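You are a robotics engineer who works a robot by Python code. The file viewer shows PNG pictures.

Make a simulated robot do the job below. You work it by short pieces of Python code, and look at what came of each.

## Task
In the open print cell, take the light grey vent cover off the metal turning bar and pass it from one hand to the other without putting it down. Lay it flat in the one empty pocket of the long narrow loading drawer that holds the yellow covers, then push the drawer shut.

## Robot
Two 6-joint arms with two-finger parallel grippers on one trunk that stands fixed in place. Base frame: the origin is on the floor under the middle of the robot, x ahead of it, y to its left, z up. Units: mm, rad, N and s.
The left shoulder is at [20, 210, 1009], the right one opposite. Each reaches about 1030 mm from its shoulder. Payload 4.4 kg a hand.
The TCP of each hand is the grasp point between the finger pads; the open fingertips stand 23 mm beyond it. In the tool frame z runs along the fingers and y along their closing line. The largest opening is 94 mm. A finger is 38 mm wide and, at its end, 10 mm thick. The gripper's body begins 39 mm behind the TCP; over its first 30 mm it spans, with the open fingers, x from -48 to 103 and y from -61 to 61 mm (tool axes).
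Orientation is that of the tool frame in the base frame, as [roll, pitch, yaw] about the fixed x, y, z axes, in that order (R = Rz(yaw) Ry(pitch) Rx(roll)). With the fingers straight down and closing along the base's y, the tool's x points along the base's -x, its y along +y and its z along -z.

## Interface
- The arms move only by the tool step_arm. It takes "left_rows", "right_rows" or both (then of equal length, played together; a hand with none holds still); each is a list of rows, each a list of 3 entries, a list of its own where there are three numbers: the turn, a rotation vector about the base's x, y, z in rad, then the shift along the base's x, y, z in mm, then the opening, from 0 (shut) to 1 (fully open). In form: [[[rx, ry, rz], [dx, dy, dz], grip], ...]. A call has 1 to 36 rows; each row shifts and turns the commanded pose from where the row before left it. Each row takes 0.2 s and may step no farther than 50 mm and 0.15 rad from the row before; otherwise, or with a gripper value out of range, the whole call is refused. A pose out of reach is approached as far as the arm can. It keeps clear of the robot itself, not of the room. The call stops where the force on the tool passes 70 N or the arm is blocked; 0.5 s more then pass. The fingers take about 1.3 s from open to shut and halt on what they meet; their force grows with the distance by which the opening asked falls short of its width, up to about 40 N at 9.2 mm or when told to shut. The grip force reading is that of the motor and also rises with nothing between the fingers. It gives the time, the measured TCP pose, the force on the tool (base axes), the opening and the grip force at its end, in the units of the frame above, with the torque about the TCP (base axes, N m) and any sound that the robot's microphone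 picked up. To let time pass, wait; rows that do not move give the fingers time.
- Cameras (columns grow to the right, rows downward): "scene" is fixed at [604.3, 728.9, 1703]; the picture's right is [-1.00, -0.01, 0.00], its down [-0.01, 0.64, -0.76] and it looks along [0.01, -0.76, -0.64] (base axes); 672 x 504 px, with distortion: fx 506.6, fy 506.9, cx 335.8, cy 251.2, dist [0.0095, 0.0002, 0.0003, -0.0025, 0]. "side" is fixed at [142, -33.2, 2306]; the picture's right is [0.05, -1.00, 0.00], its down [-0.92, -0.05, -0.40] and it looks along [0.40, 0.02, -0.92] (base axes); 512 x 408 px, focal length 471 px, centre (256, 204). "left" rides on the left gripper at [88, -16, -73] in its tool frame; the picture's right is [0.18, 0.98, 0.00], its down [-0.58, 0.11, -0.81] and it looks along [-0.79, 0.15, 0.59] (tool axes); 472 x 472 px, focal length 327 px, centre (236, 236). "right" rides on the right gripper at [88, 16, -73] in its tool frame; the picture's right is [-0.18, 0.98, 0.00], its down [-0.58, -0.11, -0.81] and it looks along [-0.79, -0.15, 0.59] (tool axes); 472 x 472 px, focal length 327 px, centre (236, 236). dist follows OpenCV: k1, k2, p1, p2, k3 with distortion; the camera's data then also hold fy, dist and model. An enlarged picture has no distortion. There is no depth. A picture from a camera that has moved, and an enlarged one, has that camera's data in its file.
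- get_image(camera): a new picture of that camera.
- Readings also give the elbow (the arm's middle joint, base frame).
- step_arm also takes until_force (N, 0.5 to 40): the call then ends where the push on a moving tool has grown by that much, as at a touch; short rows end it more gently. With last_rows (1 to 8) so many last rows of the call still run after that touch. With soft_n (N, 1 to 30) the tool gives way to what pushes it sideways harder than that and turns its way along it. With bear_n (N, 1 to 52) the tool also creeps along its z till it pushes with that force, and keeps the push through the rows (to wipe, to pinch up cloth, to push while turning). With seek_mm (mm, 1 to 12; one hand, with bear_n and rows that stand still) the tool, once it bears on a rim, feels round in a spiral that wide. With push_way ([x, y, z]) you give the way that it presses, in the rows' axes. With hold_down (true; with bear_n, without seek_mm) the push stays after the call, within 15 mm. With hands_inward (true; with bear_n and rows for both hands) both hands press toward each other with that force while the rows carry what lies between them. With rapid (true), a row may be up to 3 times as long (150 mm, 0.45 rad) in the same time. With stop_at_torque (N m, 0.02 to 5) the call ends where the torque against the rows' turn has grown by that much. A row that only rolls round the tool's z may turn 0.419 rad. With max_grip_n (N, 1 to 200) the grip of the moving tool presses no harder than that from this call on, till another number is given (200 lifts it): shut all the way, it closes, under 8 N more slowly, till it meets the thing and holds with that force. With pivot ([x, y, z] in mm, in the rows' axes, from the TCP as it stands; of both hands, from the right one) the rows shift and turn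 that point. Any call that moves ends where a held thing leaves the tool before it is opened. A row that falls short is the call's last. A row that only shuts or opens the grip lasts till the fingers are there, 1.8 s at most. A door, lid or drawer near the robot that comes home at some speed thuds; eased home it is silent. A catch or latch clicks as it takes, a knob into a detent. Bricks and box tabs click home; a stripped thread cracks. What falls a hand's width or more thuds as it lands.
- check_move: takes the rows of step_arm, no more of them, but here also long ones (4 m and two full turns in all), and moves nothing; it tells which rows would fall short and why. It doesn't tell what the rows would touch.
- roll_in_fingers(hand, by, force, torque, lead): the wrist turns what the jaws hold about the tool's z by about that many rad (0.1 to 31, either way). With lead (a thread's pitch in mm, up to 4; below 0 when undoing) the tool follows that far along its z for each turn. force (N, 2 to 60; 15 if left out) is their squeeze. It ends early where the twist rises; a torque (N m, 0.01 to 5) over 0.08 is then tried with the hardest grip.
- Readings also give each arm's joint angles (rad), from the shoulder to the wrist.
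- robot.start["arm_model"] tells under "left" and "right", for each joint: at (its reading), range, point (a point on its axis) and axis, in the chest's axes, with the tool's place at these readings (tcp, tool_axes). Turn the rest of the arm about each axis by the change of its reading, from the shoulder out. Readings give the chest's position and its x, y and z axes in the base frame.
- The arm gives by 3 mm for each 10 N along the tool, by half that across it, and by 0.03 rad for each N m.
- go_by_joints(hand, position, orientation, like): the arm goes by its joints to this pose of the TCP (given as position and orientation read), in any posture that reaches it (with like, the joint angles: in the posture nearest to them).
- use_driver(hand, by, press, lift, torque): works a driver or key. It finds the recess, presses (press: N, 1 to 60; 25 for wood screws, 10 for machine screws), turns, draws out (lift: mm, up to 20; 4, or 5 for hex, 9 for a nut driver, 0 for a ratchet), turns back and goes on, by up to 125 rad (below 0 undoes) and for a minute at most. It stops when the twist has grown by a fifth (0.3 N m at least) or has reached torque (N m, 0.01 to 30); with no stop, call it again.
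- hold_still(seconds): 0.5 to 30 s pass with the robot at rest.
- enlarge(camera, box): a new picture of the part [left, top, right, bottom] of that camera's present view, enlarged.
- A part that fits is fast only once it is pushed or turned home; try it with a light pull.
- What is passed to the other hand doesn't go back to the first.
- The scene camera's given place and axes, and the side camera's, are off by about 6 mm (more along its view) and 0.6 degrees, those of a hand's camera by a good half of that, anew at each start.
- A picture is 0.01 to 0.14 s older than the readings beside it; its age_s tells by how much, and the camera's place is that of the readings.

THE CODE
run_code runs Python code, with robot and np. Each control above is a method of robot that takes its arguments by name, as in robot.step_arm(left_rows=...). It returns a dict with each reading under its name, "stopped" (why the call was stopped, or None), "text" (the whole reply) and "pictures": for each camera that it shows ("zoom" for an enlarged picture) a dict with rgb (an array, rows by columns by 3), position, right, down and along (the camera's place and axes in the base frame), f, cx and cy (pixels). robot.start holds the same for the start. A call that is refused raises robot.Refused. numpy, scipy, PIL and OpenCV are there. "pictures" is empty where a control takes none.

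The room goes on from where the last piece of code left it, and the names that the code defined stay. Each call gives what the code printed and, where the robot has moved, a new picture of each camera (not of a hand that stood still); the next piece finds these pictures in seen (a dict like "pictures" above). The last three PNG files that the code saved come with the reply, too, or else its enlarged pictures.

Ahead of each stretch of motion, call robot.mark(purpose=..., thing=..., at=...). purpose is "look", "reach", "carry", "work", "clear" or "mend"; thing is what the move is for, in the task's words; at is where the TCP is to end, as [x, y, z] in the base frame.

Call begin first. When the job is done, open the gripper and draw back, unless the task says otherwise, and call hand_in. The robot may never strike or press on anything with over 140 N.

Request:
begin()

```text
The code runs in /workdir/runs/start0.
time_s: 0.0
left_position: [497.4, 182.6, 1278.8]
left_orientation: [-3.141, -0.001, -3.141]
left_wrist_force: [0.1, 0.1, -0.5]
left_torque: [0.02, 0.01, -0.01]
left_finger_gap: 93.9
left_grasp_force: 0.1
left_joint angles: [-0.49, 0.199, 0.0, 1.646, -0.309, 1.471, 0.548]
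left_elbow: [136.3, 306.6, 1451.8]
right_position: [466.1, -252.2, 1364.6]
right_orientation: [-3.141, 0.0, 3.14]
right_wrist_force: [-0.4, 0.2, 0.5]
right_torque: [0.0, 0.03, 0.0]
right_finger_gap: 93.8
right_grasp_force: 0.1
right_joint angles: [-0.452, 0.11, 0.0, 1.48, -0.316, 1.702, 0.435]
right_elbow: [103.8, -332.7, 1454.9]
chest position: [-0.3, -0.6, 1008.4]
chest axes: [[1.0, 0.0, 0.0], [0.0, 1.0, 0.0], [0.0, 0.0, 1.0]]
at 0 s; pictures: scene, right, left, side
```

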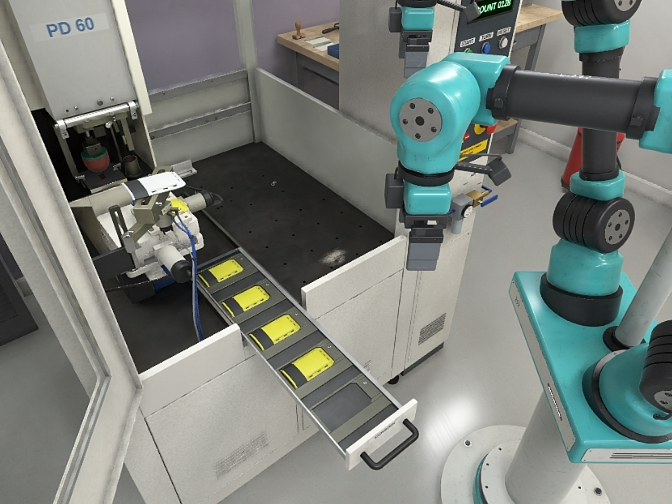

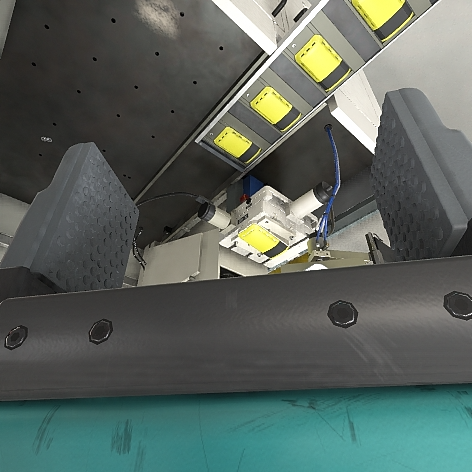

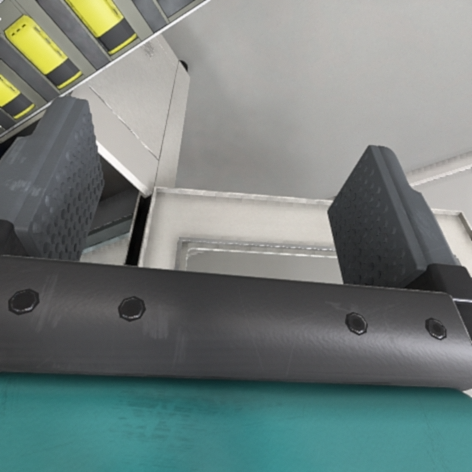

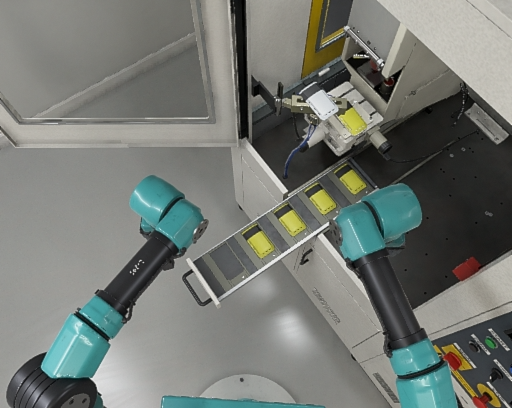

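```python
from PIL import Image
import json
def save(p,name):
    Image.fromarray(np.asarray(p['rgb']).astype(np.uint8)).save(name)
print(robot.start.keys())
print(robot.start['arm_model'])
for k,p in robot.start['pictures'].items():
    print(k,{a:b for a,b in p.items() if a!='rgb'})
z1=robot.enlarge(camera='scene',box=[90,140,230,280])['pictures']['zoom']
z2=robot.enlarge(camera='side',box=[270,60,380,170])['pictures']['zoom']
z3=robot.enlarge(camera='side',box=[175,210,285,320])['pictures']['zoom']
print({a:b for a,b in z1.items() if a!='rgb'}, z1['rgb'].shape)
```

```text
dict_keys(['stopped', 'text', 'time_s', 'left_position', 'left_orientation', 'left_wrist_force', 'left_torque', 'left_finger_gap', 'left_grasp_force', 'left_joint angles', 'left_elbow', 'right_position', 'right_orientation', 'right_wrist_force', 'right_torque', 'right_finger_gap', 'right_grasp_force', 'right_joint angles', 'right_elbow', 'chest position', 'chest axes', 'pictures', 'arm_model'])
{'left': {'at': [-0.49026, 0.19827, 0.0, 1.64602, -0.30857, 1.47149, 0.54821], 'range': [[-2.25147, 2.25147], [-1.46608, 2.05949], [0.0, 0.0], [0.03491, 2.56563], [-2.86234, 2.86234], [-2.00713, 2.00713], [-3.00197, 3.00197]], 'point': [[20.0, 148.4, -167.7], [20.0, 209.6, 0.0], [44.4, 244.6, 133.7], [136.7, 305.5, 444.4], [247.2, 252.7, 471.6], [497.9, 182.4, 446.8], [498.0, 182.4, 376.8]], 'axis': [[0.0, 0.3429, 0.9394], [0.4708, 0.8288, -0.3025], [0.0, 0.0, 0.0], [0.4708, 0.8288, -0.3025], [-0.8495, 0.5184, 0.0984], [0.5209, 0.8536, -0.0003], [-0.0005, 0.0007, 1.0]], 'slides': [False, False, False, False, False, False, False], 'tcp': [498.0, 182.3, 269.8], 'tool_axes': [[-1.0, -0.0002, -0.0005], [-0.0002, 1.0, -0.0007], [0.0005, -0.0007, -1.0]]}, 'right': {'at': [-0.45256, 0.10961, 0.0, 1.48091, -0.31643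, 1.70239, 0.43459], 'range': [[-2.25147, 2.25147], [-1.46608, 2.05949], [0.0, 0.0], [0.03491, 2.56563], [-2.86234, 2.86234], [-2.00713, 2.00713], [-3.00197, 3.00197]], 'point': [[20.0, -148.4, -167.7], [20.0, -209.6, 0.0], [33.8, -251.1, 133.3], [102.7, -329.7, 446.2], [210.0, -293.9, 500.4], [466.2, -252.9, 533.5], [466.2, -252.9, 463.5]], 'axis': [[0.0, 0.3429, -0.9394], [-0.4373, 0.8448, 0.3084], [0.0, 0.0, 0.0], [-0.4373, 0.8448, 0.3084], [0.8992, 0.4174, 0.1314], [-0.4211, 0.907, -0.0001], [0.0001, 0.0, -1.0]], 'slides': [False, False, False, False, False, False, False], 'tcp': [466.2, -252.9, 356.5], 'tool_axes': [[-1.0, 0.0, -0.0001], [0.0, 1.0, 0.0], [0.0001, 0.0, -1.0]]}}
scene {'position': array([ 604.3,  728.9, 1703. ]), 'right': array([-0.9999, -0.0138,  0.    ]), 'down': array([-0.0089,  0.6449, -0.7642]), 'along': array([ 0.0106, -0.7642, -0.6449]), 'f': 506.6, 'cx': 335.8, 'cy': 251.2, 'fy': 506.9, 'dist': array([ 0.0095,  0.0002,  0.0003, -0.0025,  0.    ]), 'model': 'radial', 'age_s': 0.093}
right {'position': array([ 379.2, -237.1, 1438.4]), 'right': array([ 1.833e-01,  9.830e-01, -5.000e-04]), 'down': array([ 0.5819, -0.1081,  0.8061]), 'along': array([ 0.7924, -0.1481, -0.5918]), 'f': 326.6, 'cx': 236.0, 'cy': 236.0, 'age_s': 0.045}
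left {'position': array([ 410. ,  166.3, 1351.3]), 'right': array([-0.1829,  0.9832, -0.0012]), 'down': array([0.581 , 0.1091, 0.8066]), 'along': array([ 0.7932,  0.1468, -0.5911]), 'f': 326.6, 'cx': 236.0, 'cy': 236.0, 'age_s': 0.041}
side {'position': array([ 142. ,  -33.2, 2306. ]), 'right': array([ 0.0541, -0.9985,  0.    ]), 'down': array([-0.9157, -0.0496, -0.3988]), 'along': array([ 0.3983,  0.0216, -0.917 ]), 'f': 470.7, 'cx': 256.0, 'cy': 204.0, 'age_s': 0.055}
{'position': array([ 604.3,  728.9, 1703. ]), 'right': array([-0.9999, -0.0138,  0.    ]), 'down': array([-0.0089,  0.6449, -0.7642]), 'along': array([ 0.0106, -0.7642, -0.6449]), 'f': 1833.6, 'cx': 969.2, 'cy': 401.5, 'age_s': 0.093} (506, 672, 3)
at 0 s; pictures: 002_zoom.png, 003_zoom.png, 004_zoom.png
```

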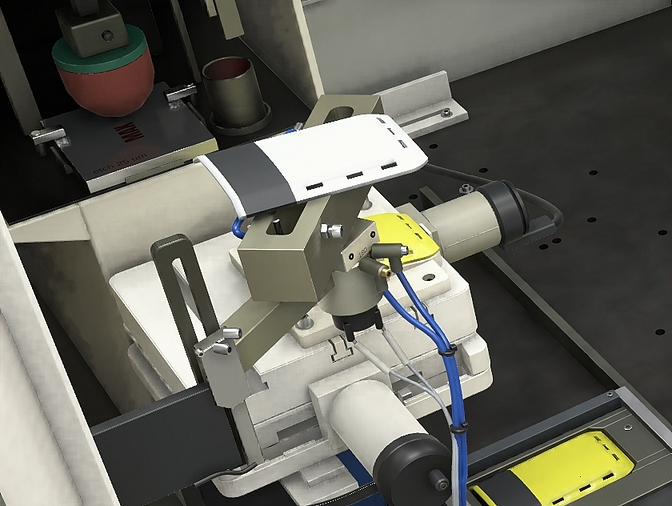

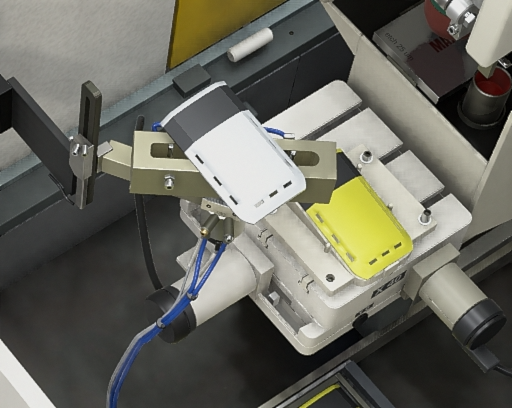

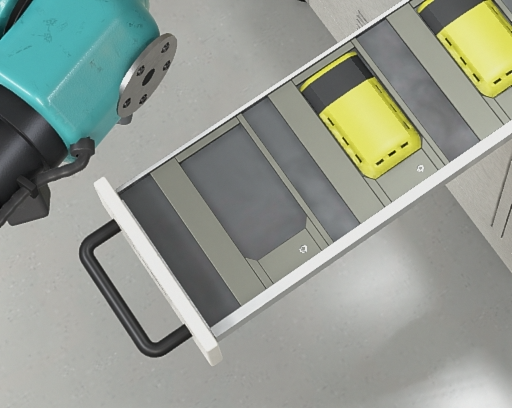

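```python
import cv2
def zoom(cam,box,name=None,scale=1.5):
    p=robot.enlarge(camera=cam,box=box)['pictures']['zoom']
    if name:
        im=Image.fromarray(np.asarray(p['rgb']).astype(np.uint8))
        if scale!=1:
            im=im.resize((int(im.width*scale),int(im.height*scale)),Image.LANCZOS)
            p=dict(p); p['f']*=scale; p['cx']=p['cx']*scale; p['cy']=p['cy']*scale; p['rgb']=np.asarray(im)
        im.save(name)
    return p
def ray(p,uv):
    d=np.array(p['along'])+(uv[0]-p['cx'])/p['f']*np.array(p['right'])+(uv[1]-p['cy'])/p['f']*np.array(p['down'])
    return np.array(p['position'],float),d/np.linalg.norm(d)
def tri(*obs):
    A=np.zeros((3,3));b=np.zeros(3);R=[]
    for p,uv in obs:
        o,d=ray(p,uv);M=np.eye(3)-np.outer(d,d);A+=M;b+=M@o;R.append((o,M))
    X=np.linalg.solve(A,b)
    return X,[float(np.linalg.norm(M@(X-o))) for o,M in R]
def proj(p,X):
    v=np.array(X)-np.array(p['position']);z=v@np.array(p['along'])
    return np.array([p['cx']+p['f']*(v@np.array(p['right']))/z,p['cy']+p['f']*(v@np.array(p['down']))/z])
def onz(p,uv,z):
    o,d=ray(p,uv);return o+d*(z-o[2])/d[2]
np.set_printoptions(precision=3,suppress=True,linewidth=150)
A1=zoom('scene',[105,155,205,230],'a1.png',1.5)
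B1=zoom('side',[285,72,355,128],'b1.png',2)
R1=zoom('right',[210,170,370,290],'r1.png',2)
```

```text
at 0 s; pictures: a1.png, b1.png, r1.png
```

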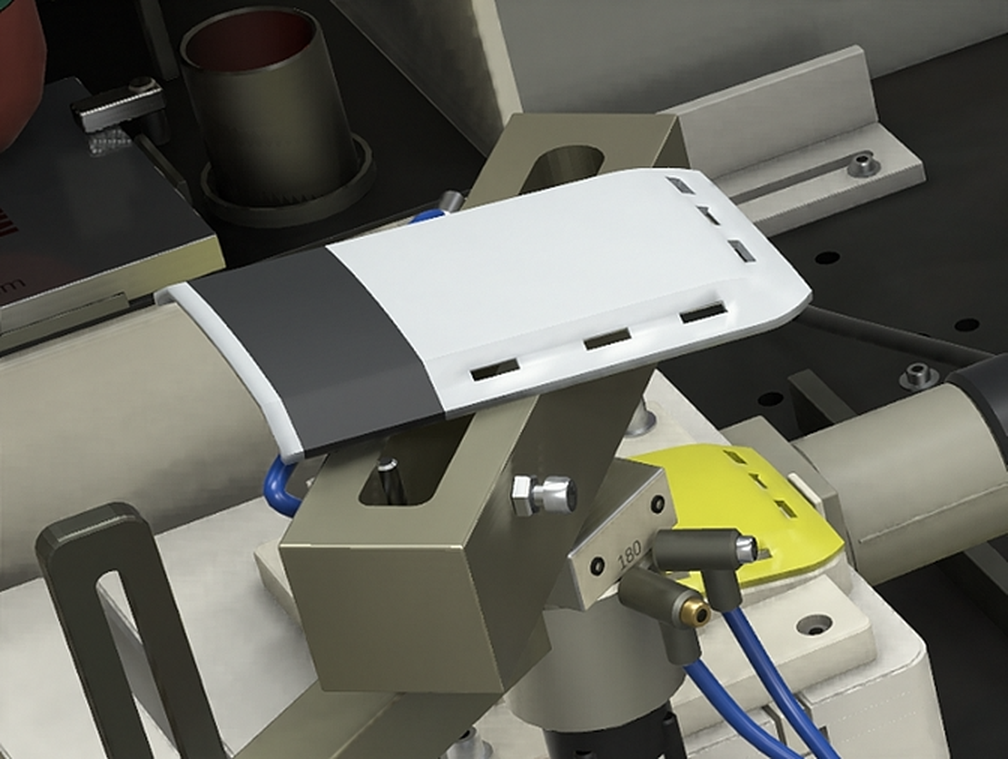

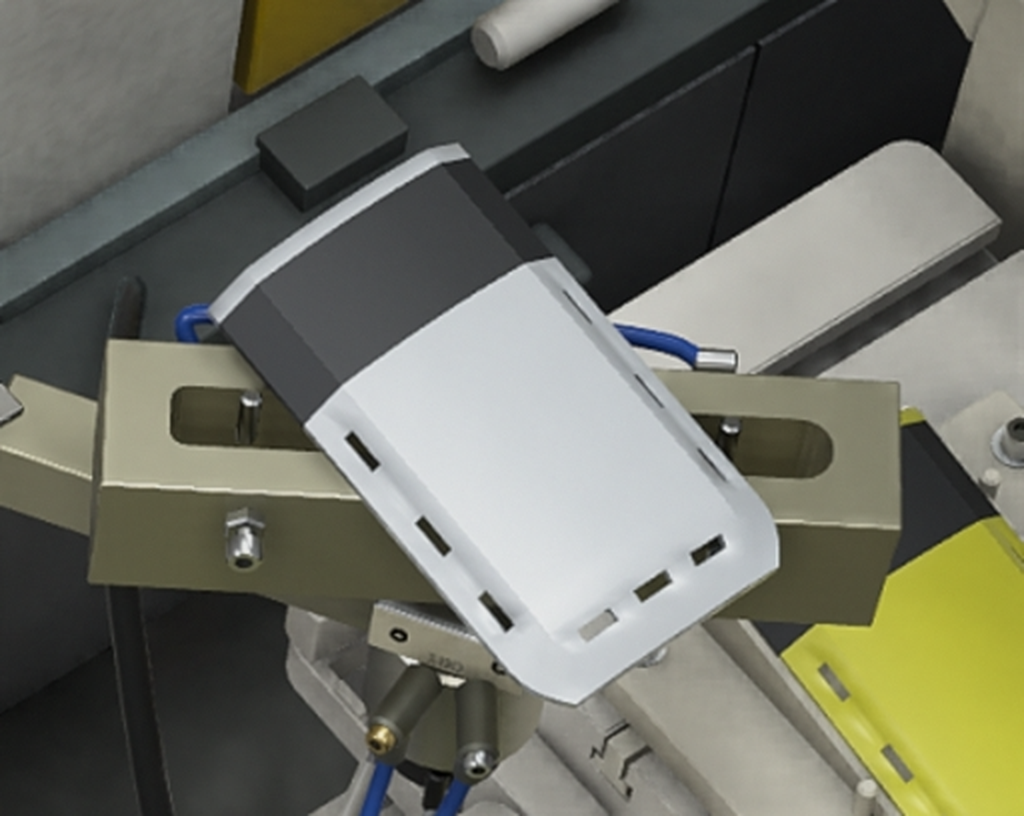

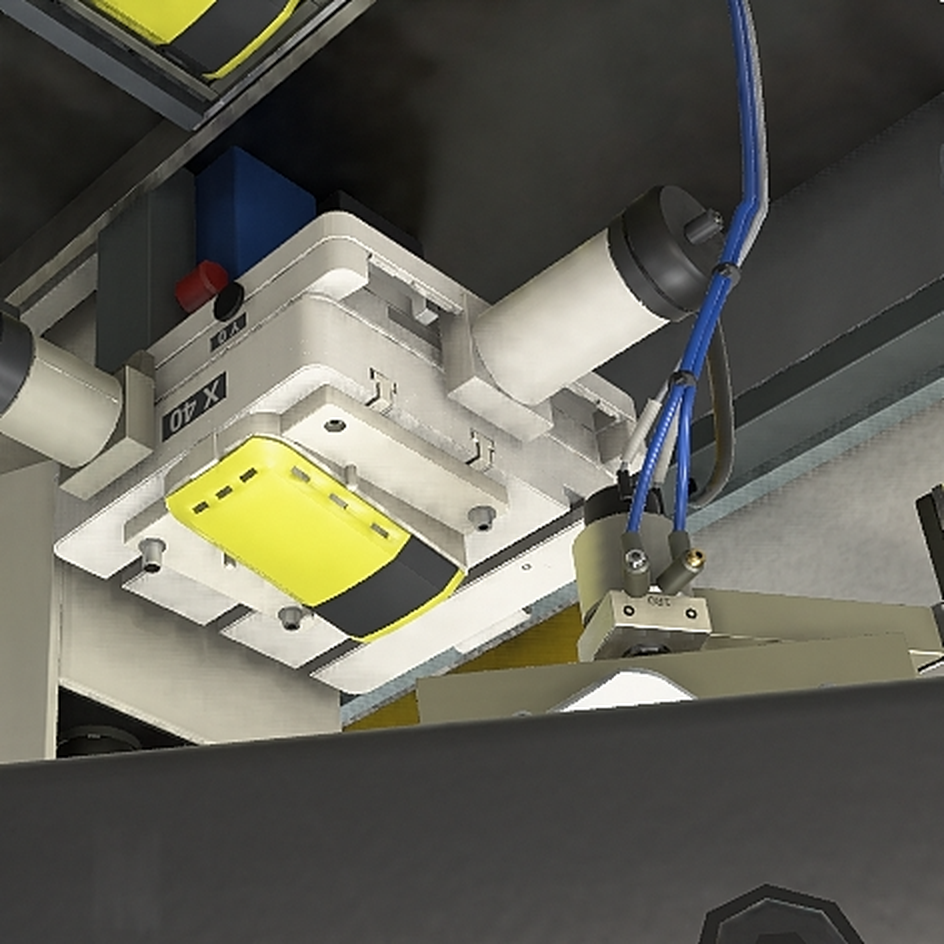

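```python
pts={'ventL1':((495,369),(363,451)),'ventL2':((607,339),(434,536)),'ventL3':((702,313),(496,611)),
'ventE1':((742,251),(598,623)),'ventE2':((709,215),(653,586)),'ventE3':((680,185),(708,549)),
'cornerBL':((287,462),(211,312)),'cornerBR':((156,295),(459,145)),'blackL':((443,413),(304,424)),
'cornerFL':((811,295),(577,703)),'cornerFR':((698,172),(779,566)),
'bar_a':((281,545),(108,339)),'bar_b':((465,547),(103,484)),'bar_c':((512,114),(899,382)),'bar_d':((679,115),(900,528)),'bar_b_low':((502,692),(89,582)),
'screw1':((597,566),(398,634)),'brass':((696,614),(380,741)),'silver':((750,548),(478,767))}
P={}
for k,(a,b) in pts.items():
    X,e=tri((A1,a),(B1,b));P[k]=X;print(k,X,np.round(e,1))
print(tri((A1,(597,566)),(R1,(691,613))), tri((B1,(398,634)),(R1,(691,613))))
print(tri((A1,(696,614)),(R1,(697,558))), tri((B1,(380,741)),(R1,(697,558))))
A2=zoom('scene',[280,350,440,480],'a2.png',1.5)
B2=zoom('side',[178,225,278,312],'b2.png',2)
L2=zoom('left',[0,0,220,160],'l2.png',2)
```

```text
ventL1 [ 994.652 -149.531 1121.071] [3.3 3.3]
ventL2 [ 976.147 -164.583 1118.647] [3.2 3.2]
ventL3 [ 959.985 -177.638 1116.621] [3. 3.]
ventE1 [ 956.394 -198.254 1118.973] [3.1 3.1]
ventE2 [ 965.53  -209.449 1120.575] [2.7 2.7]
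ventE3 [ 974.708 -220.757 1121.105] [2.8 2.8]
cornerBL [1028.028 -117.514 1120.09 ] [3.8 3.8]
cornerBR [1069.701 -168.709 1126.093] [3.4 3.4]
blackL [1002.537 -137.461 1118.395] [3.4 3.4]
cornerFL [ 942.624 -195.04  1110.155] [3.1 3.1]
cornerFR [ 976.007 -236.417 1114.71 ] [2.6 2.6]
bar_a [1023.867  -96.379 1114.833] [3.8 3.8]
bar_b [ 987.219  -96.124 1114.877] [3.8 3.8]
bar_c [1024.562 -262.575 1113.336] [2.6 2.6]
bar_d [ 987.083 -261.76  1113.993] [2.8 2.8]
bar_b_low [ 987.725  -95.606 1079.246] [3.6 3.6]
screw1 [ 990.406 -163.21  1061.827] [3.3 3.3]
brass [ 970.457 -160.637 1051.045] [3.1 3.1]
silver [ 963.383 -181.426 1053.651] [3. 3.]
(array([ 983.327, -155.135, 1063.121]), [2.4562830647059286, 2.456283064706033]) (array([ 994.887, -158.397, 1056.336]), [6.224290548346623, 6.224290548346437])
(array([ 963.521, -152.167, 1052.997]), [2.371849986729731, 2.371849986729734]) (array([ 973.21 , -155.642, 1047.284]), [6.2869592344643905, 6.28695923446429])
at 0 s; pictures: a2.png, b2.png, l2.png
```

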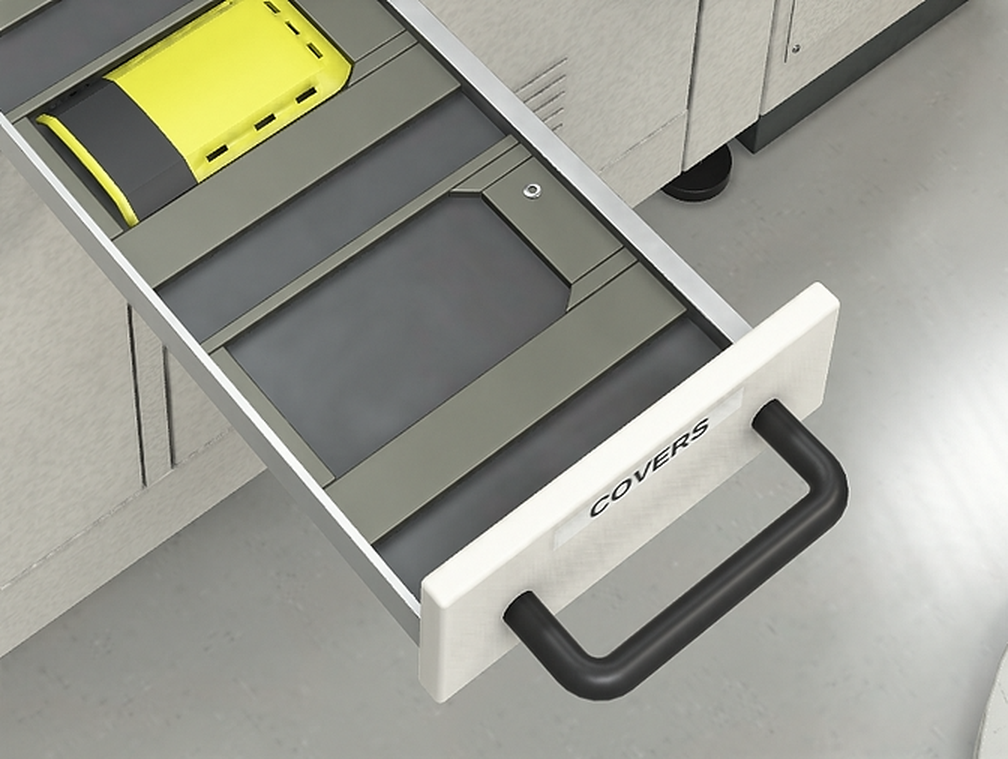

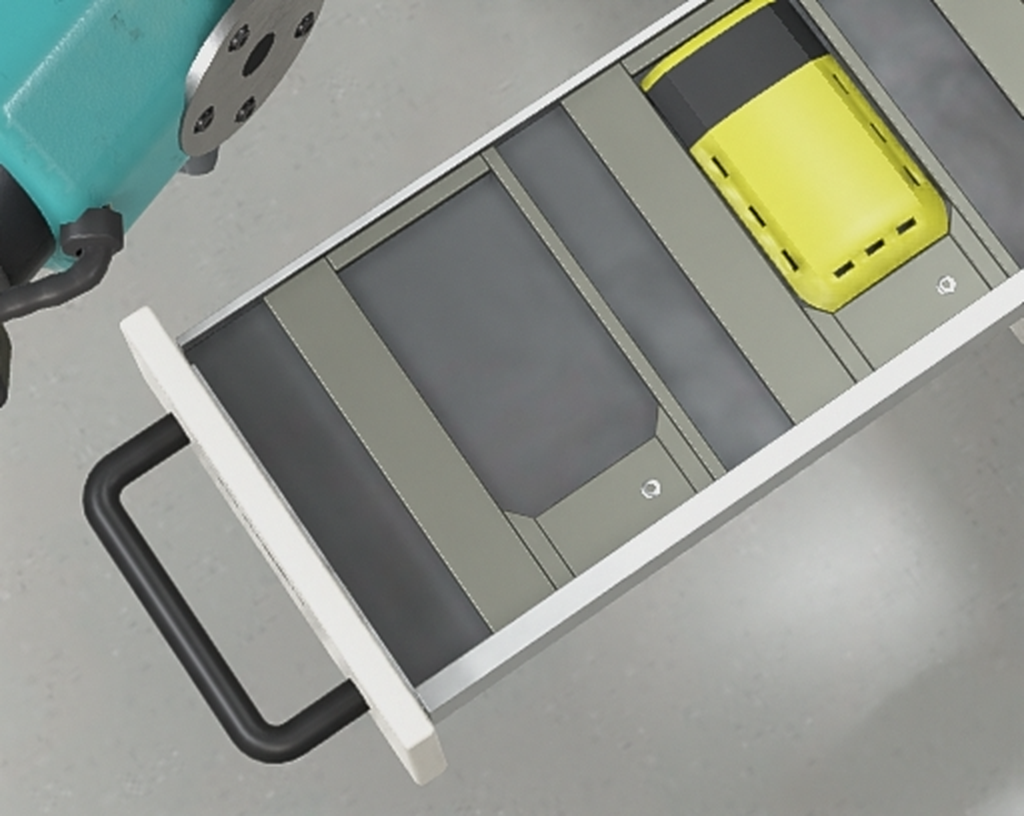

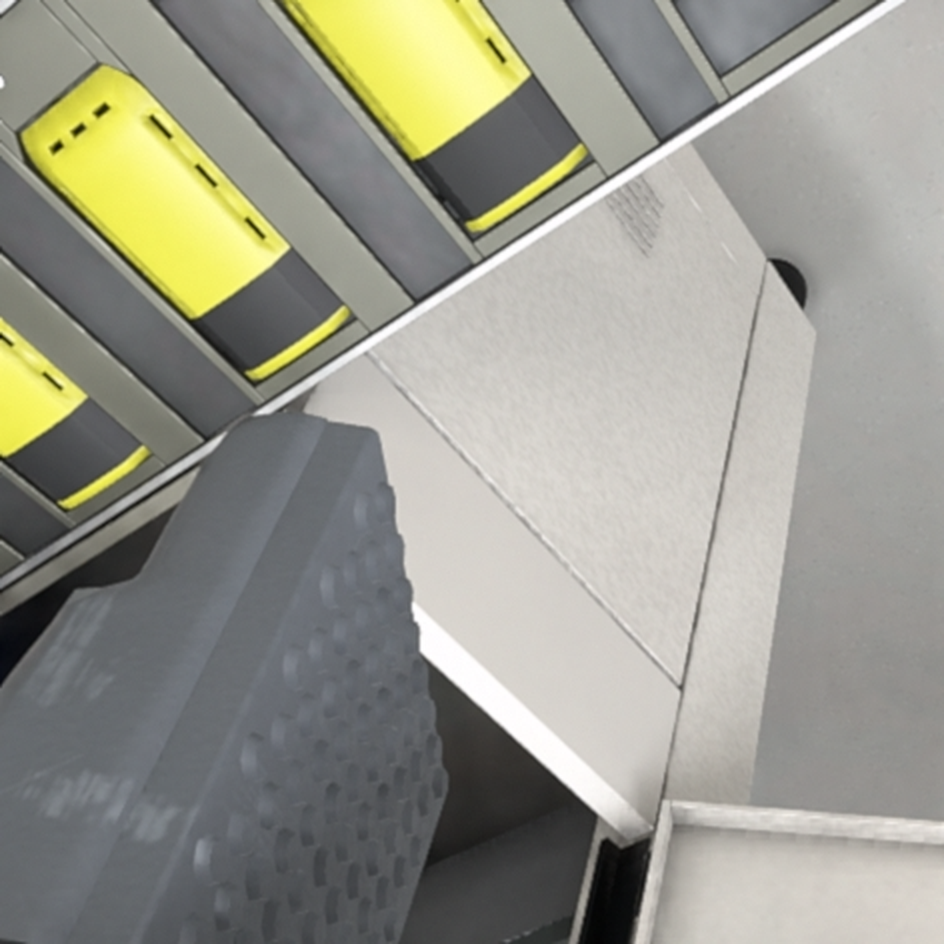

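```python
pts2={'screw':((532,190),(652,489)),'pk_far_back':((226,347),(493,169)),'pk_near_back':((335,480),(336,271)),
'ch_far1':((449,191),(657,407)),'ch_far2':((482,191),(656,434)),'ch_near1':((570,285),(532,517)),'ch_near2':((567,312),(503,511)),
'y4v1':((218,153),(720,166)),'y4v2':((265,123),(757,216)),'y4v3':((306,95),(790,260)),'y4e1':((314,50),(844,268)),'y4e2':((293,28),(875,247)),'y4e3':((272,7),(906,226)),
'front_tl':((422,583),(147,307)),'front_tr':((819,283),(434,733)),'front_tl2':((441,603),(121,325)),'front_tr2':((838,302),(408,752)),
'h_l':((517,607),(182,427)),'h_r':((765,413),(362,693))}
for k,(a,b) in pts2.items():
    X,e=tri((A2,a),(B2,b));P[k]=X;print(k,X,np.round(e,1))
A3=zoom('scene',[180,230,350,400],'a3.png',2)
B3=zoom('side',[235,150,385,275],'b3.png',2)
R3=zoom('right',[180,0,440,200],'r3.png',2)
```

```text
screw [549.803  34.955 727.162] [2.8 2.8]
pk_far_back [668.07  103.453 724.695] [4.8 4.8]
pk_near_back [625.358 158.443 726.259] [4. 4.]
ch_far1 [581.694  34.949 725.419] [2.2 2.2]
ch_far2 [569.927  35.064 726.778] [3.4 3.4]
ch_near1 [536.797  77.962 727.788] [2.9 2.9]
ch_near2 [538.517  88.859 726.669] [3.1 3.1]
y4v1 [674.512  17.69  725.701] [3.8 3.8]
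y4v2 [656.179   2.608 724.872] [3.5 3.5]
y4v3 [639.835 -10.759 725.361] [3.1 3.1]
y4e1 [637.023 -31.085 728.154] [3. 3.]
y4e2 [645.91  -42.282 727.983] [3. 3.]
y4e3 [654.96  -53.521 727.332] [3. 3.]
front_tl [594.854 220.387 769.102] [4.1 4.1]
front_tr [448.741 103.292 768.664] [2.5 2.5]
front_tl2 [587.917 228.506 770.577] [3.3 3.3]
front_tr2 [442.204 111.503 768.743] [1.9 1.9]
h_l [561.38  208.643 731.943] [3.9 3.9]
h_r [468.404 133.633 732.257] [3. 3.]
at 0 s; pictures: a3.png, b3.png, r3.png
```

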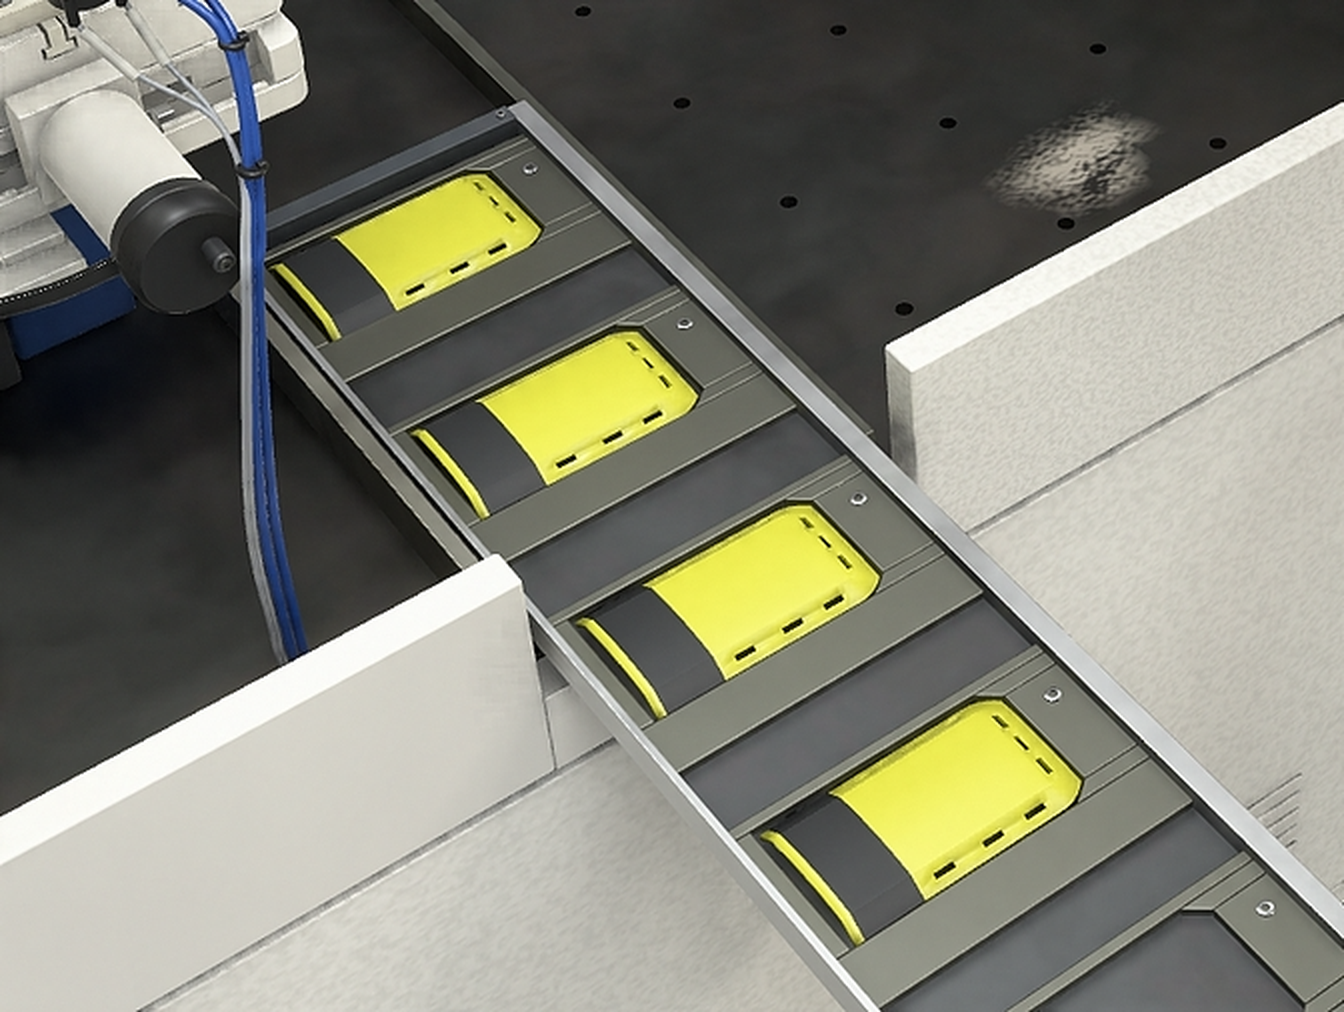

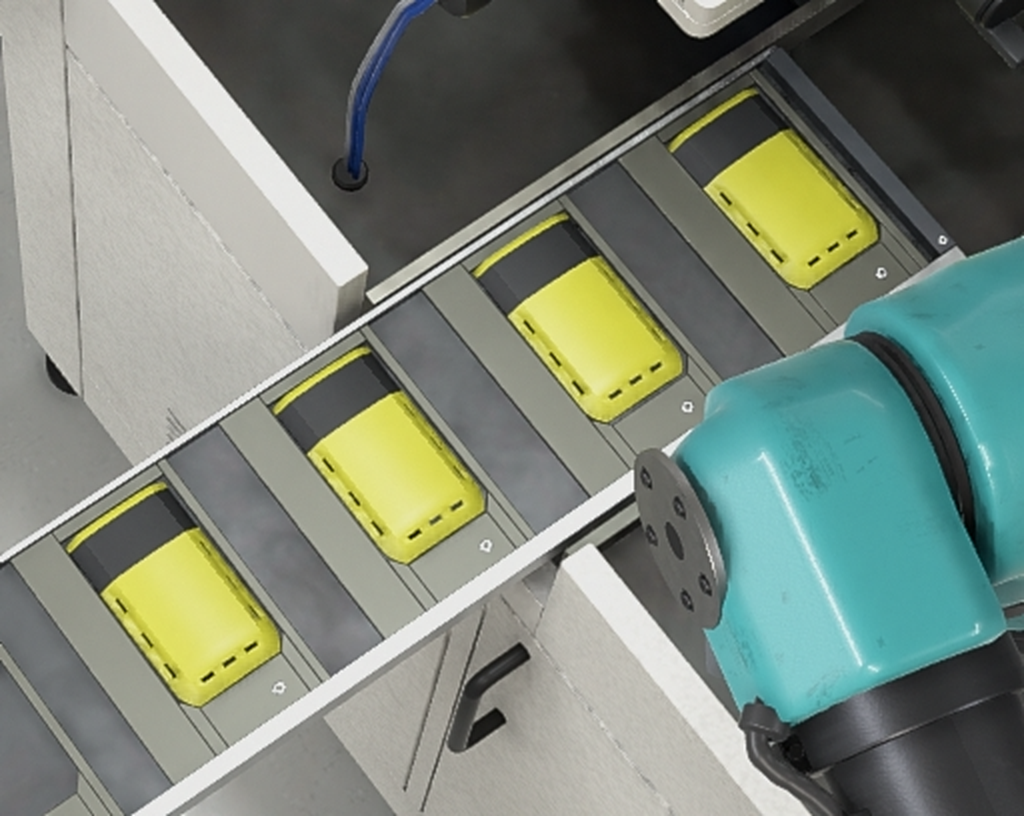

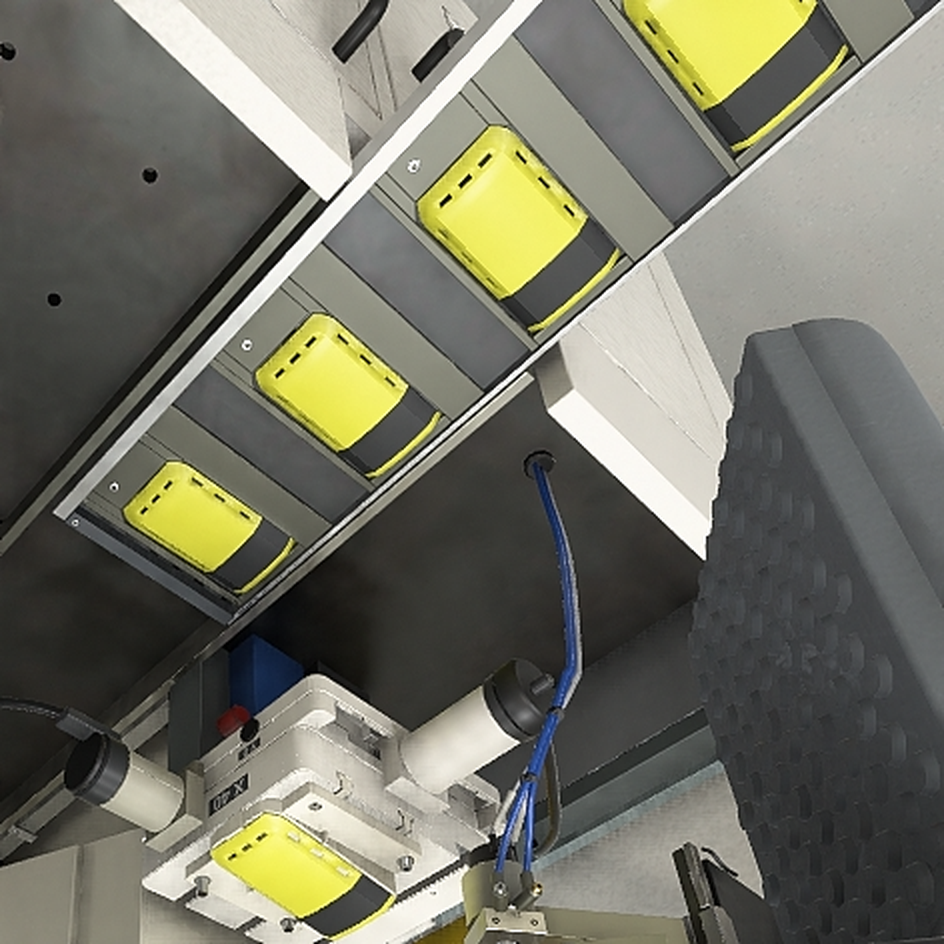

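```python
from scipy.optimize import least_squares
from scipy.spatial.transform import Rotation as Rot
OBS=[] # (name, cam, pic, uv)
def add(name,cam,p,uv): OBS.append((name,cam,{k:v for k,v in p.items() if k!='rgb'},np.array(uv,float)))
for k,(a,b) in pts.items():
    if k in ('cornerBL','cornerBR','cornerFL','cornerFR','blackL'): continue
    add(k,'scene',A1,a);add(k,'side',B1,b)
add('screw1','right',R1,(691,613));add('brass','right',R1,(697,558));add('silver','right',R1,(635,559))
for k,(a,b) in pts2.items():
    if k.startswith('front') or k.startswith('h_'): continue
    add(k,'scene',A2,a);add(k,'side',B2,b)
T={'s0':dict(A3=(501,114),B3=(942,240),R3=(75,522)),'s1':dict(A3=(530,169),B3=(881,273),R3=(114,487)),'s2':dict(A3=(684,323),B3=(687,407),R3=(246,345)),
's3':dict(A3=(858,498),B3=(486,545),R3=(413,166)),'s4':dict(A3=(1052,694),B2=(947,285)),
'y3e1':dict(A3=(844,562),B3=(414,534),R3=(485,160),L2=(101,109)),'y3e2':dict(A3=(825,543),B3=(435,519),R3=(465,181),L2=(78,130)),'y3e3':dict(A3=(807,524),B3=(457,505),R3=(445,201),L2=(56,148)),
'y3v1':dict(A3=(745,653),L2=(255,228),R3=(566,208)),'y3v2':dict(A3=(792,626),L2=(206,174),R3=(545,183)),'y3v3':dict(A3=(833,601),L2=(161,126),R3=(525,160)),
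'y4v1':dict(L2=(495,48)),'pk_far_back':dict(L2=(721,77))}
camof={'A':'scene','B':'side','R':'right','L':'left'}
def addT(T):
    for k,d in T.items():
        for pn,uv in d.items(): add(k,camof[pn[0]],globals()[pn],uv)
addT(T)
CAMS=['scene','side','right','left']
CE={c:np.zeros(6) for c in CAMS}
def corr(p,cam,e=None):
    e=CE[cam] if e is None else e
    M=np.array([p['right'],p['down'],p['along']]).T
    M2=M@Rot.from_rotvec(e[3:]).as_matrix()
    q=dict(p);q['position']=np.array(p['position'])+M@e[:3];q['right'],q['down'],q['along']=M2.T
    return q
def BA(extra=None,verbose=True):
    names=sorted({o[0] for o in OBS})
    names=[n for n in names if sum(o[0]==n for o in OBS)>1]
    ob=[o for o in OBS if o[0] in names]
    X0=[tri(*[(corr(o[2],o[1]),o[3]) for o in ob if o[0]==n])[0] for n in names]
    idx={n:i for i,n in enumerate(names)}
    sig={'scene':np.array([3.5,3.5,6,.006,.006,.006]),'side':np.array([3.5,3.5,6,.006,.006,.006]),'right':np.array([2,2,3,.0035,.0035,.0035]),'left':np.array([2,2,3,.0035,.0035,.0035])}
    def res(x):
        E={c:x[6*i:6*i+6]*sig[c] for i,c in enumerate(CAMS)};X=x[24:].reshape(-1,3);r=[x[:24]];cache={}
        for n,c,p,uv in ob:
            key=(c,tuple(p['position']),p['f'],p['cx'],p['cy'],tuple(p['along']))
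            if key not in cache: cache[key]=corr(p,c,E[c])
            r.append((proj(cache[key],X[idx[n]])-uv)/1.5)
        if extra: r.append(extra({n:X[i] for n,i in idx.items()}))
        return np.concatenate(r)
    x0=np.concatenate([CE[c]/sig[c] for c in CAMS]+X0)
    s=least_squares(res,x0,loss='soft_l1',f_scale=2)
    for i,c in enumerate(CAMS): CE[c]=s.x[6*i:6*i+6]*sig[c]
    cov=np.linalg.inv(s.jac.T@s.jac);sd=np.sqrt(np.diag(cov))
    Q={n:s.x[24:].reshape(-1,3)[i] for n,i in idx.items()}
    if verbose:
        print('cost',s.cost,len(s.fun))
        for c in CAMS: print(c,CE[c][:3],np.degrees(CE[c][3:]))
        for n,i in idx.items(): print(n,np.round(Q[n],1),np.round(sd[24+3*i:27+3*i],1),[round(float(np.linalg.norm(proj(corr(p,c),Q[n])-uv)),1) for m,c,p,uv in ob if m==n])
    return Q
def extra(X):
    zs=np.array([X[k][2] for k in ['s1','s2','s3','s4','screw']])
    zb=np.array([X[k][2] for k in ['bar_a','bar_b','bar_c','bar_d']])
    return np.concatenate([(zs-zs.mean())/0.3,(zb-zb.mean())/0.3])
Q=BA(extra)
A4=zoom('scene',[0,0,340,340],'a4.png',1.6)
B4=zoom('side',[200,0,512,250],'b4.png',2)
```

```text
cost 22.183000845015833 221
scene [ 1.717 -3.044  0.483] [0.156 0.473 0.096]
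side [-0.86   1.004  2.871] [-0.502  0.026 -0.467]
right [-1.442  0.828  1.464] [-0.104 -0.175  0.133]
left [ 2.089 -0.22   1.359] [-0.008  0.262  0.067]
bar_a [1005.8  -93.4 1122.3] [3.7 2.4 2.7] [0.6, 0.6]
bar_b [ 969.8  -93.4 1122.2] [3.5 2.3 2.7] [1.1, 0.9]
bar_b_low [ 970.3  -93.1 1086.7] [3.5 2.4 2.8] [0.4, 0.5]
bar_c [1005.9 -257.1 1122.2] [3.8 2.7 2.7] [0.4, 0.5]
bar_d [ 969.3 -256.8 1122.4] [3.7 2.7 2.7] [1.1, 1.3]
brass [ 952.9 -157.4 1059.5] [3.6 2.4 2.9] [0.8, 1.4, 1.3]
ch_far1 [568.   31.  728.3] [2.7 2.3 4.7] [2.6, 2.3]
ch_far2 [556.4  30.9 729.3] [2.6 2.3 4.7] [1.1, 1.0]
ch_near1 [523.4  73.4 729.2] [2.6 2.3 4.7] [0.5, 0.5]
ch_near2 [525.2  84.2 727.9] [2.6 2.3 4.7] [0.1, 0.1]
pk_far_back [654.5  99.5 727.3] [2.8 2.3 4.6] [2.9, 1.5, 1.1]
pk_near_back [611.8 153.8 727. ] [2.7 2.4 4.6] [0.3, 0.3]
s0 [ 902.1 -432.7  737.3] [4.2 3.7 4.8] [0.4, 0.4, 0.3]
s1 [ 883.4 -399.5  729.6] [4.  3.5 4.6] [0.1, 0.1, 0.4]
s2 [ 795.1 -290.3  729.6] [3.6 3.  4.6] [0.5, 0.7, 0.3]
s3 [ 706.9 -180.8  729.6] [3.1 2.6 4.6] [0.1, 0.6, 0.5]
s4 [619.9 -72.6 729.6] [2.8 2.4 4.6] [0.4, 0.4]
screw [536.3  30.8 729.6] [2.6 2.3 4.6] [0.4, 0.4]
screw1 [ 972.7 -160.  1069.8] [3.6 2.5 2.9] [0.4, 0.5, 1.2]
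silver [ 946.1 -178.2 1061.9] [3.5 2.5 2.9] [0.4, 0.7, 0.6]
ventE1 [ 939.4 -194.5 1126.8] [3.5 2.5 2.7] [1.1, 1.1]
ventE2 [ 948.3 -205.4 1128.6] [3.5 2.5 2.7] [1.0, 1.0]
ventE3 [ 957.2 -216.4 1129.2] [3.6 2.5 2.7] [0.1, 0.1]
ventL1 [ 977.  -146.  1128.7] [3.6 2.4 2.7] [0.3, 0.4]
ventL2 [ 958.9 -161.1 1126.3] [3.5 2.4 2.7] [0.1, 0.1]
ventL3 [ 942.9 -174.1 1124.3] [3.5 2.4 2.7] [0.3, 0.3]
y3e1 [ 710.1 -141.4  731.8] [3.1 2.6 4.6] [0.5, 0.3, 0.2, 0.5]
y3e2 [ 719.4 -152.5  732. ] [3.2 2.6 4.6] [0.8, 0.3, 0.5, 0.8]
y3e3 [ 728.4 -163.9  731.6] [3.2 2.6 4.6] [1.5, 0.8, 0.2, 1.0]
y3v1 [748.4 -94.1 727.9] [3.2 2.5 4.6] [0.6, 1.4, 2.2]
y3v2 [ 729.5 -108.   729.4] [3.2 2.5 4.6] [0.7, 1.1, 1.0]
y3v3 [ 713.1 -120.   731.5] [3.1 2.6 4.6] [0.7, 2.1, 2.3]
y4e1 [623.  -34.2 732.6] [2.8 2.4 4.6] [0.0, 0.0]
y4e2 [631.8 -45.2 732.7] [2.8 2.4 4.6] [0.1, 0.1]
y4e3 [640.7 -56.3 732.3] [2.9 2.4 4.6] [0.1, 0.1]
y4v1 [660.2  14.1 729.4] [2.9 2.3 4.6] [0.6, 1.2, 0.9]
y4v2 [642.1  -0.7 728.9] [2.8 2.4 4.6] [0.3, 0.3]
y4v3 [625.8 -14.1 729.5] [2.8 2.4 4.6] [0.1, 0.1]
at 0 s; pictures: a4.png, b4.png
```

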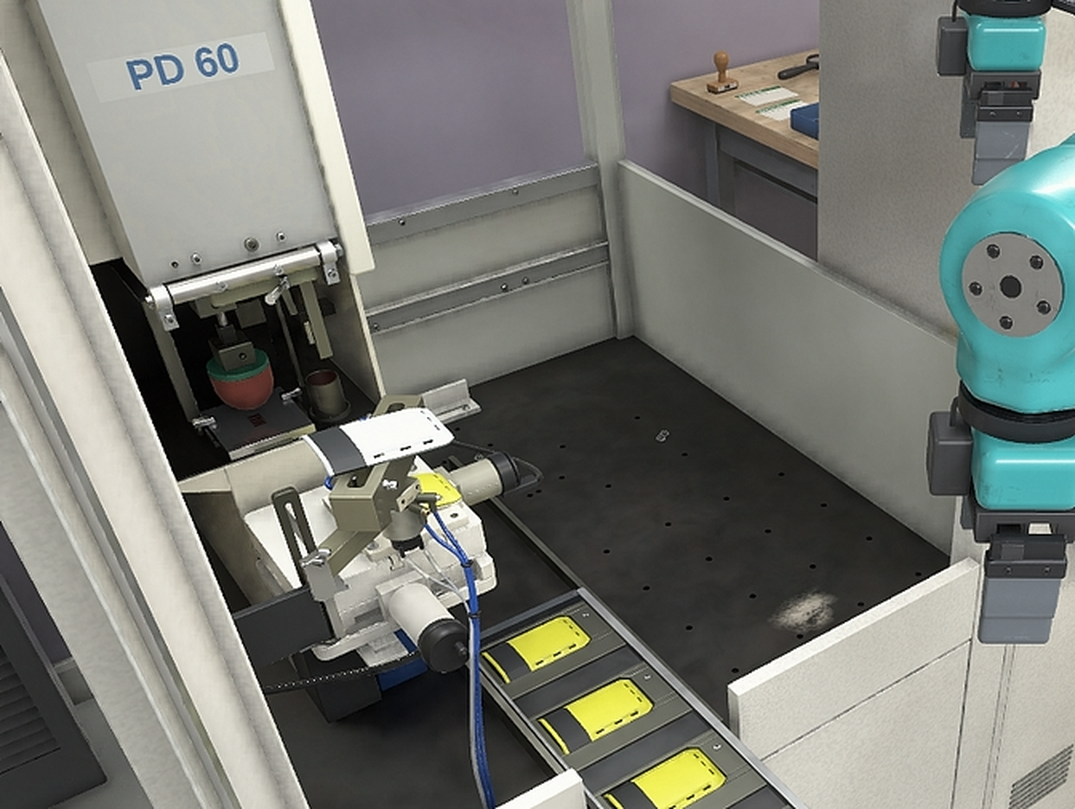

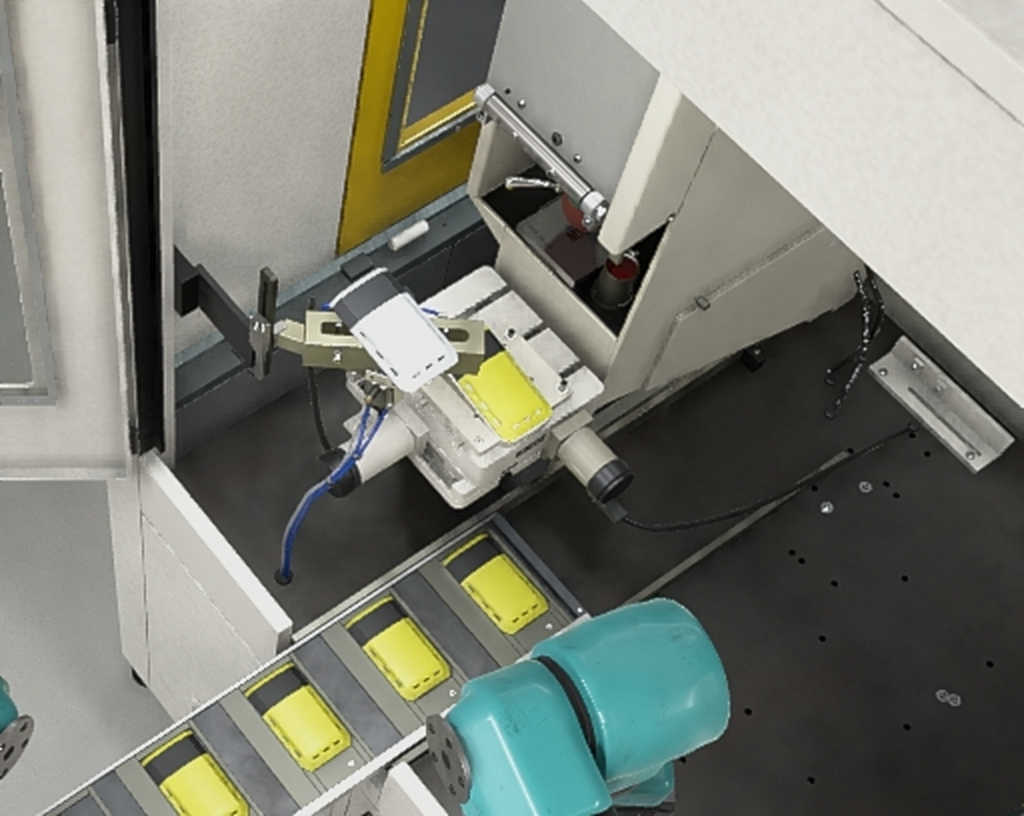

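```python
A5=zoom('scene',[360,140,530,280],'a5.png',1.6)
A6=zoom('scene',[270,335,382,435],'a6.png',2)
A7=zoom('scene',[370,0,500,100],'a7.png',1.5)
for k in ('cornerBL','cornerBR','cornerFL','cornerFR','blackL'):
    a,b=pts[k];print(k,tri((corr(A1,'scene'),a),(corr(B1,'side'),b)))
for k in pts2:
    if k.startswith('front') or k.startswith('h_'):
        a,b=pts2[k];print(k,tri((corr(A2,'scene'),a),(corr(B2,'side'),b)))
def RM(o): return Rot.from_euler('xyz',o).as_matrix()
for h,pp in (('left',A5),('right',A7)):
    p0=np.array(robot.start[h+'_position']);R0=RM(robot.start[h+'_orientation'])
    for t in ([19,47,23],[-19,47,23],[19,57,23],[-19,57,23],[19,-47,23],[-19,-47,23]):
        print(h,t,proj(corr(pp,'scene'),p0+R0@t),proj(pp,p0+R0@t))
```

```text
cornerBL (array([1009.829, -114.081, 1127.817]), [0.24059758049340557, 0.24059758049346755])
cornerBR (array([1050.416, -164.09 , 1134.41 ]), [0.0856478706032821, 0.08564787060293694])
cornerFL (array([ 925.846, -191.4  , 1118.134]), [0.25550141863173875, 0.25550141863195275])
cornerFR (array([ 958.451, -231.798, 1123.189]), [0.06866921068677624, 0.06866921068725364])
blackL (array([ 984.809, -134.008, 1126.141]), [0.012270283328645052, 0.012270283328756692])
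front_tl (array([581.888, 215.462, 768.595]), [0.04980143010737465, 0.04980143010732026])
front_tr (array([435.825,  98.338, 769.283]), [0.04757510224191366, 0.04757510224181343])
front_tl2 (array([574.992, 223.52 , 769.841]), [0.7902183662104415, 0.7902183662106442])
front_tr2 (array([429.289, 106.474, 769.154]), [0.6226249632389663, 0.6226249632387423])
h_l (array([548.272, 203.505, 731.092]), [0.0005657577234809382, 0.0005657577233905822])
h_r (array([455.29 , 128.463, 732.159]), [0.16652113998124396, 0.1665211399812593])
left [19, 47, 23] [455.301 753.857] [487.22  733.569]
left [-19, 47, 23] [289.031 752.835] [320.636 732.224]
left [19, 57, 23] [461.405 783.614] [493.354 763.202]
left [-19, 57, 23] [293.21  782.575] [324.842 761.823]
left [19, -47, 23] [404.093 504.202] [435.745 484.908]
left [-19, -47, 23] [253.974 503.311] [285.333 483.831]
right [19, 47, 23] [398.567 607.581] [440.831 583.347]
right [-19, 47, 23] [243.752 606.495] [285.558 582.438]
right [19, 57, 23] [403.547 623.388] [445.848 599.096]
right [-19, 57, 23] [247.47  622.291] [289.308 598.172]
right [19, -47, 23] [355.408 470.612] [397.354 446.87 ]
right [-19, -47, 23] [211.533 469.621] [253.058 446.085]
at 0 s; pictures: a5.png, a6.png, a7.png
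```

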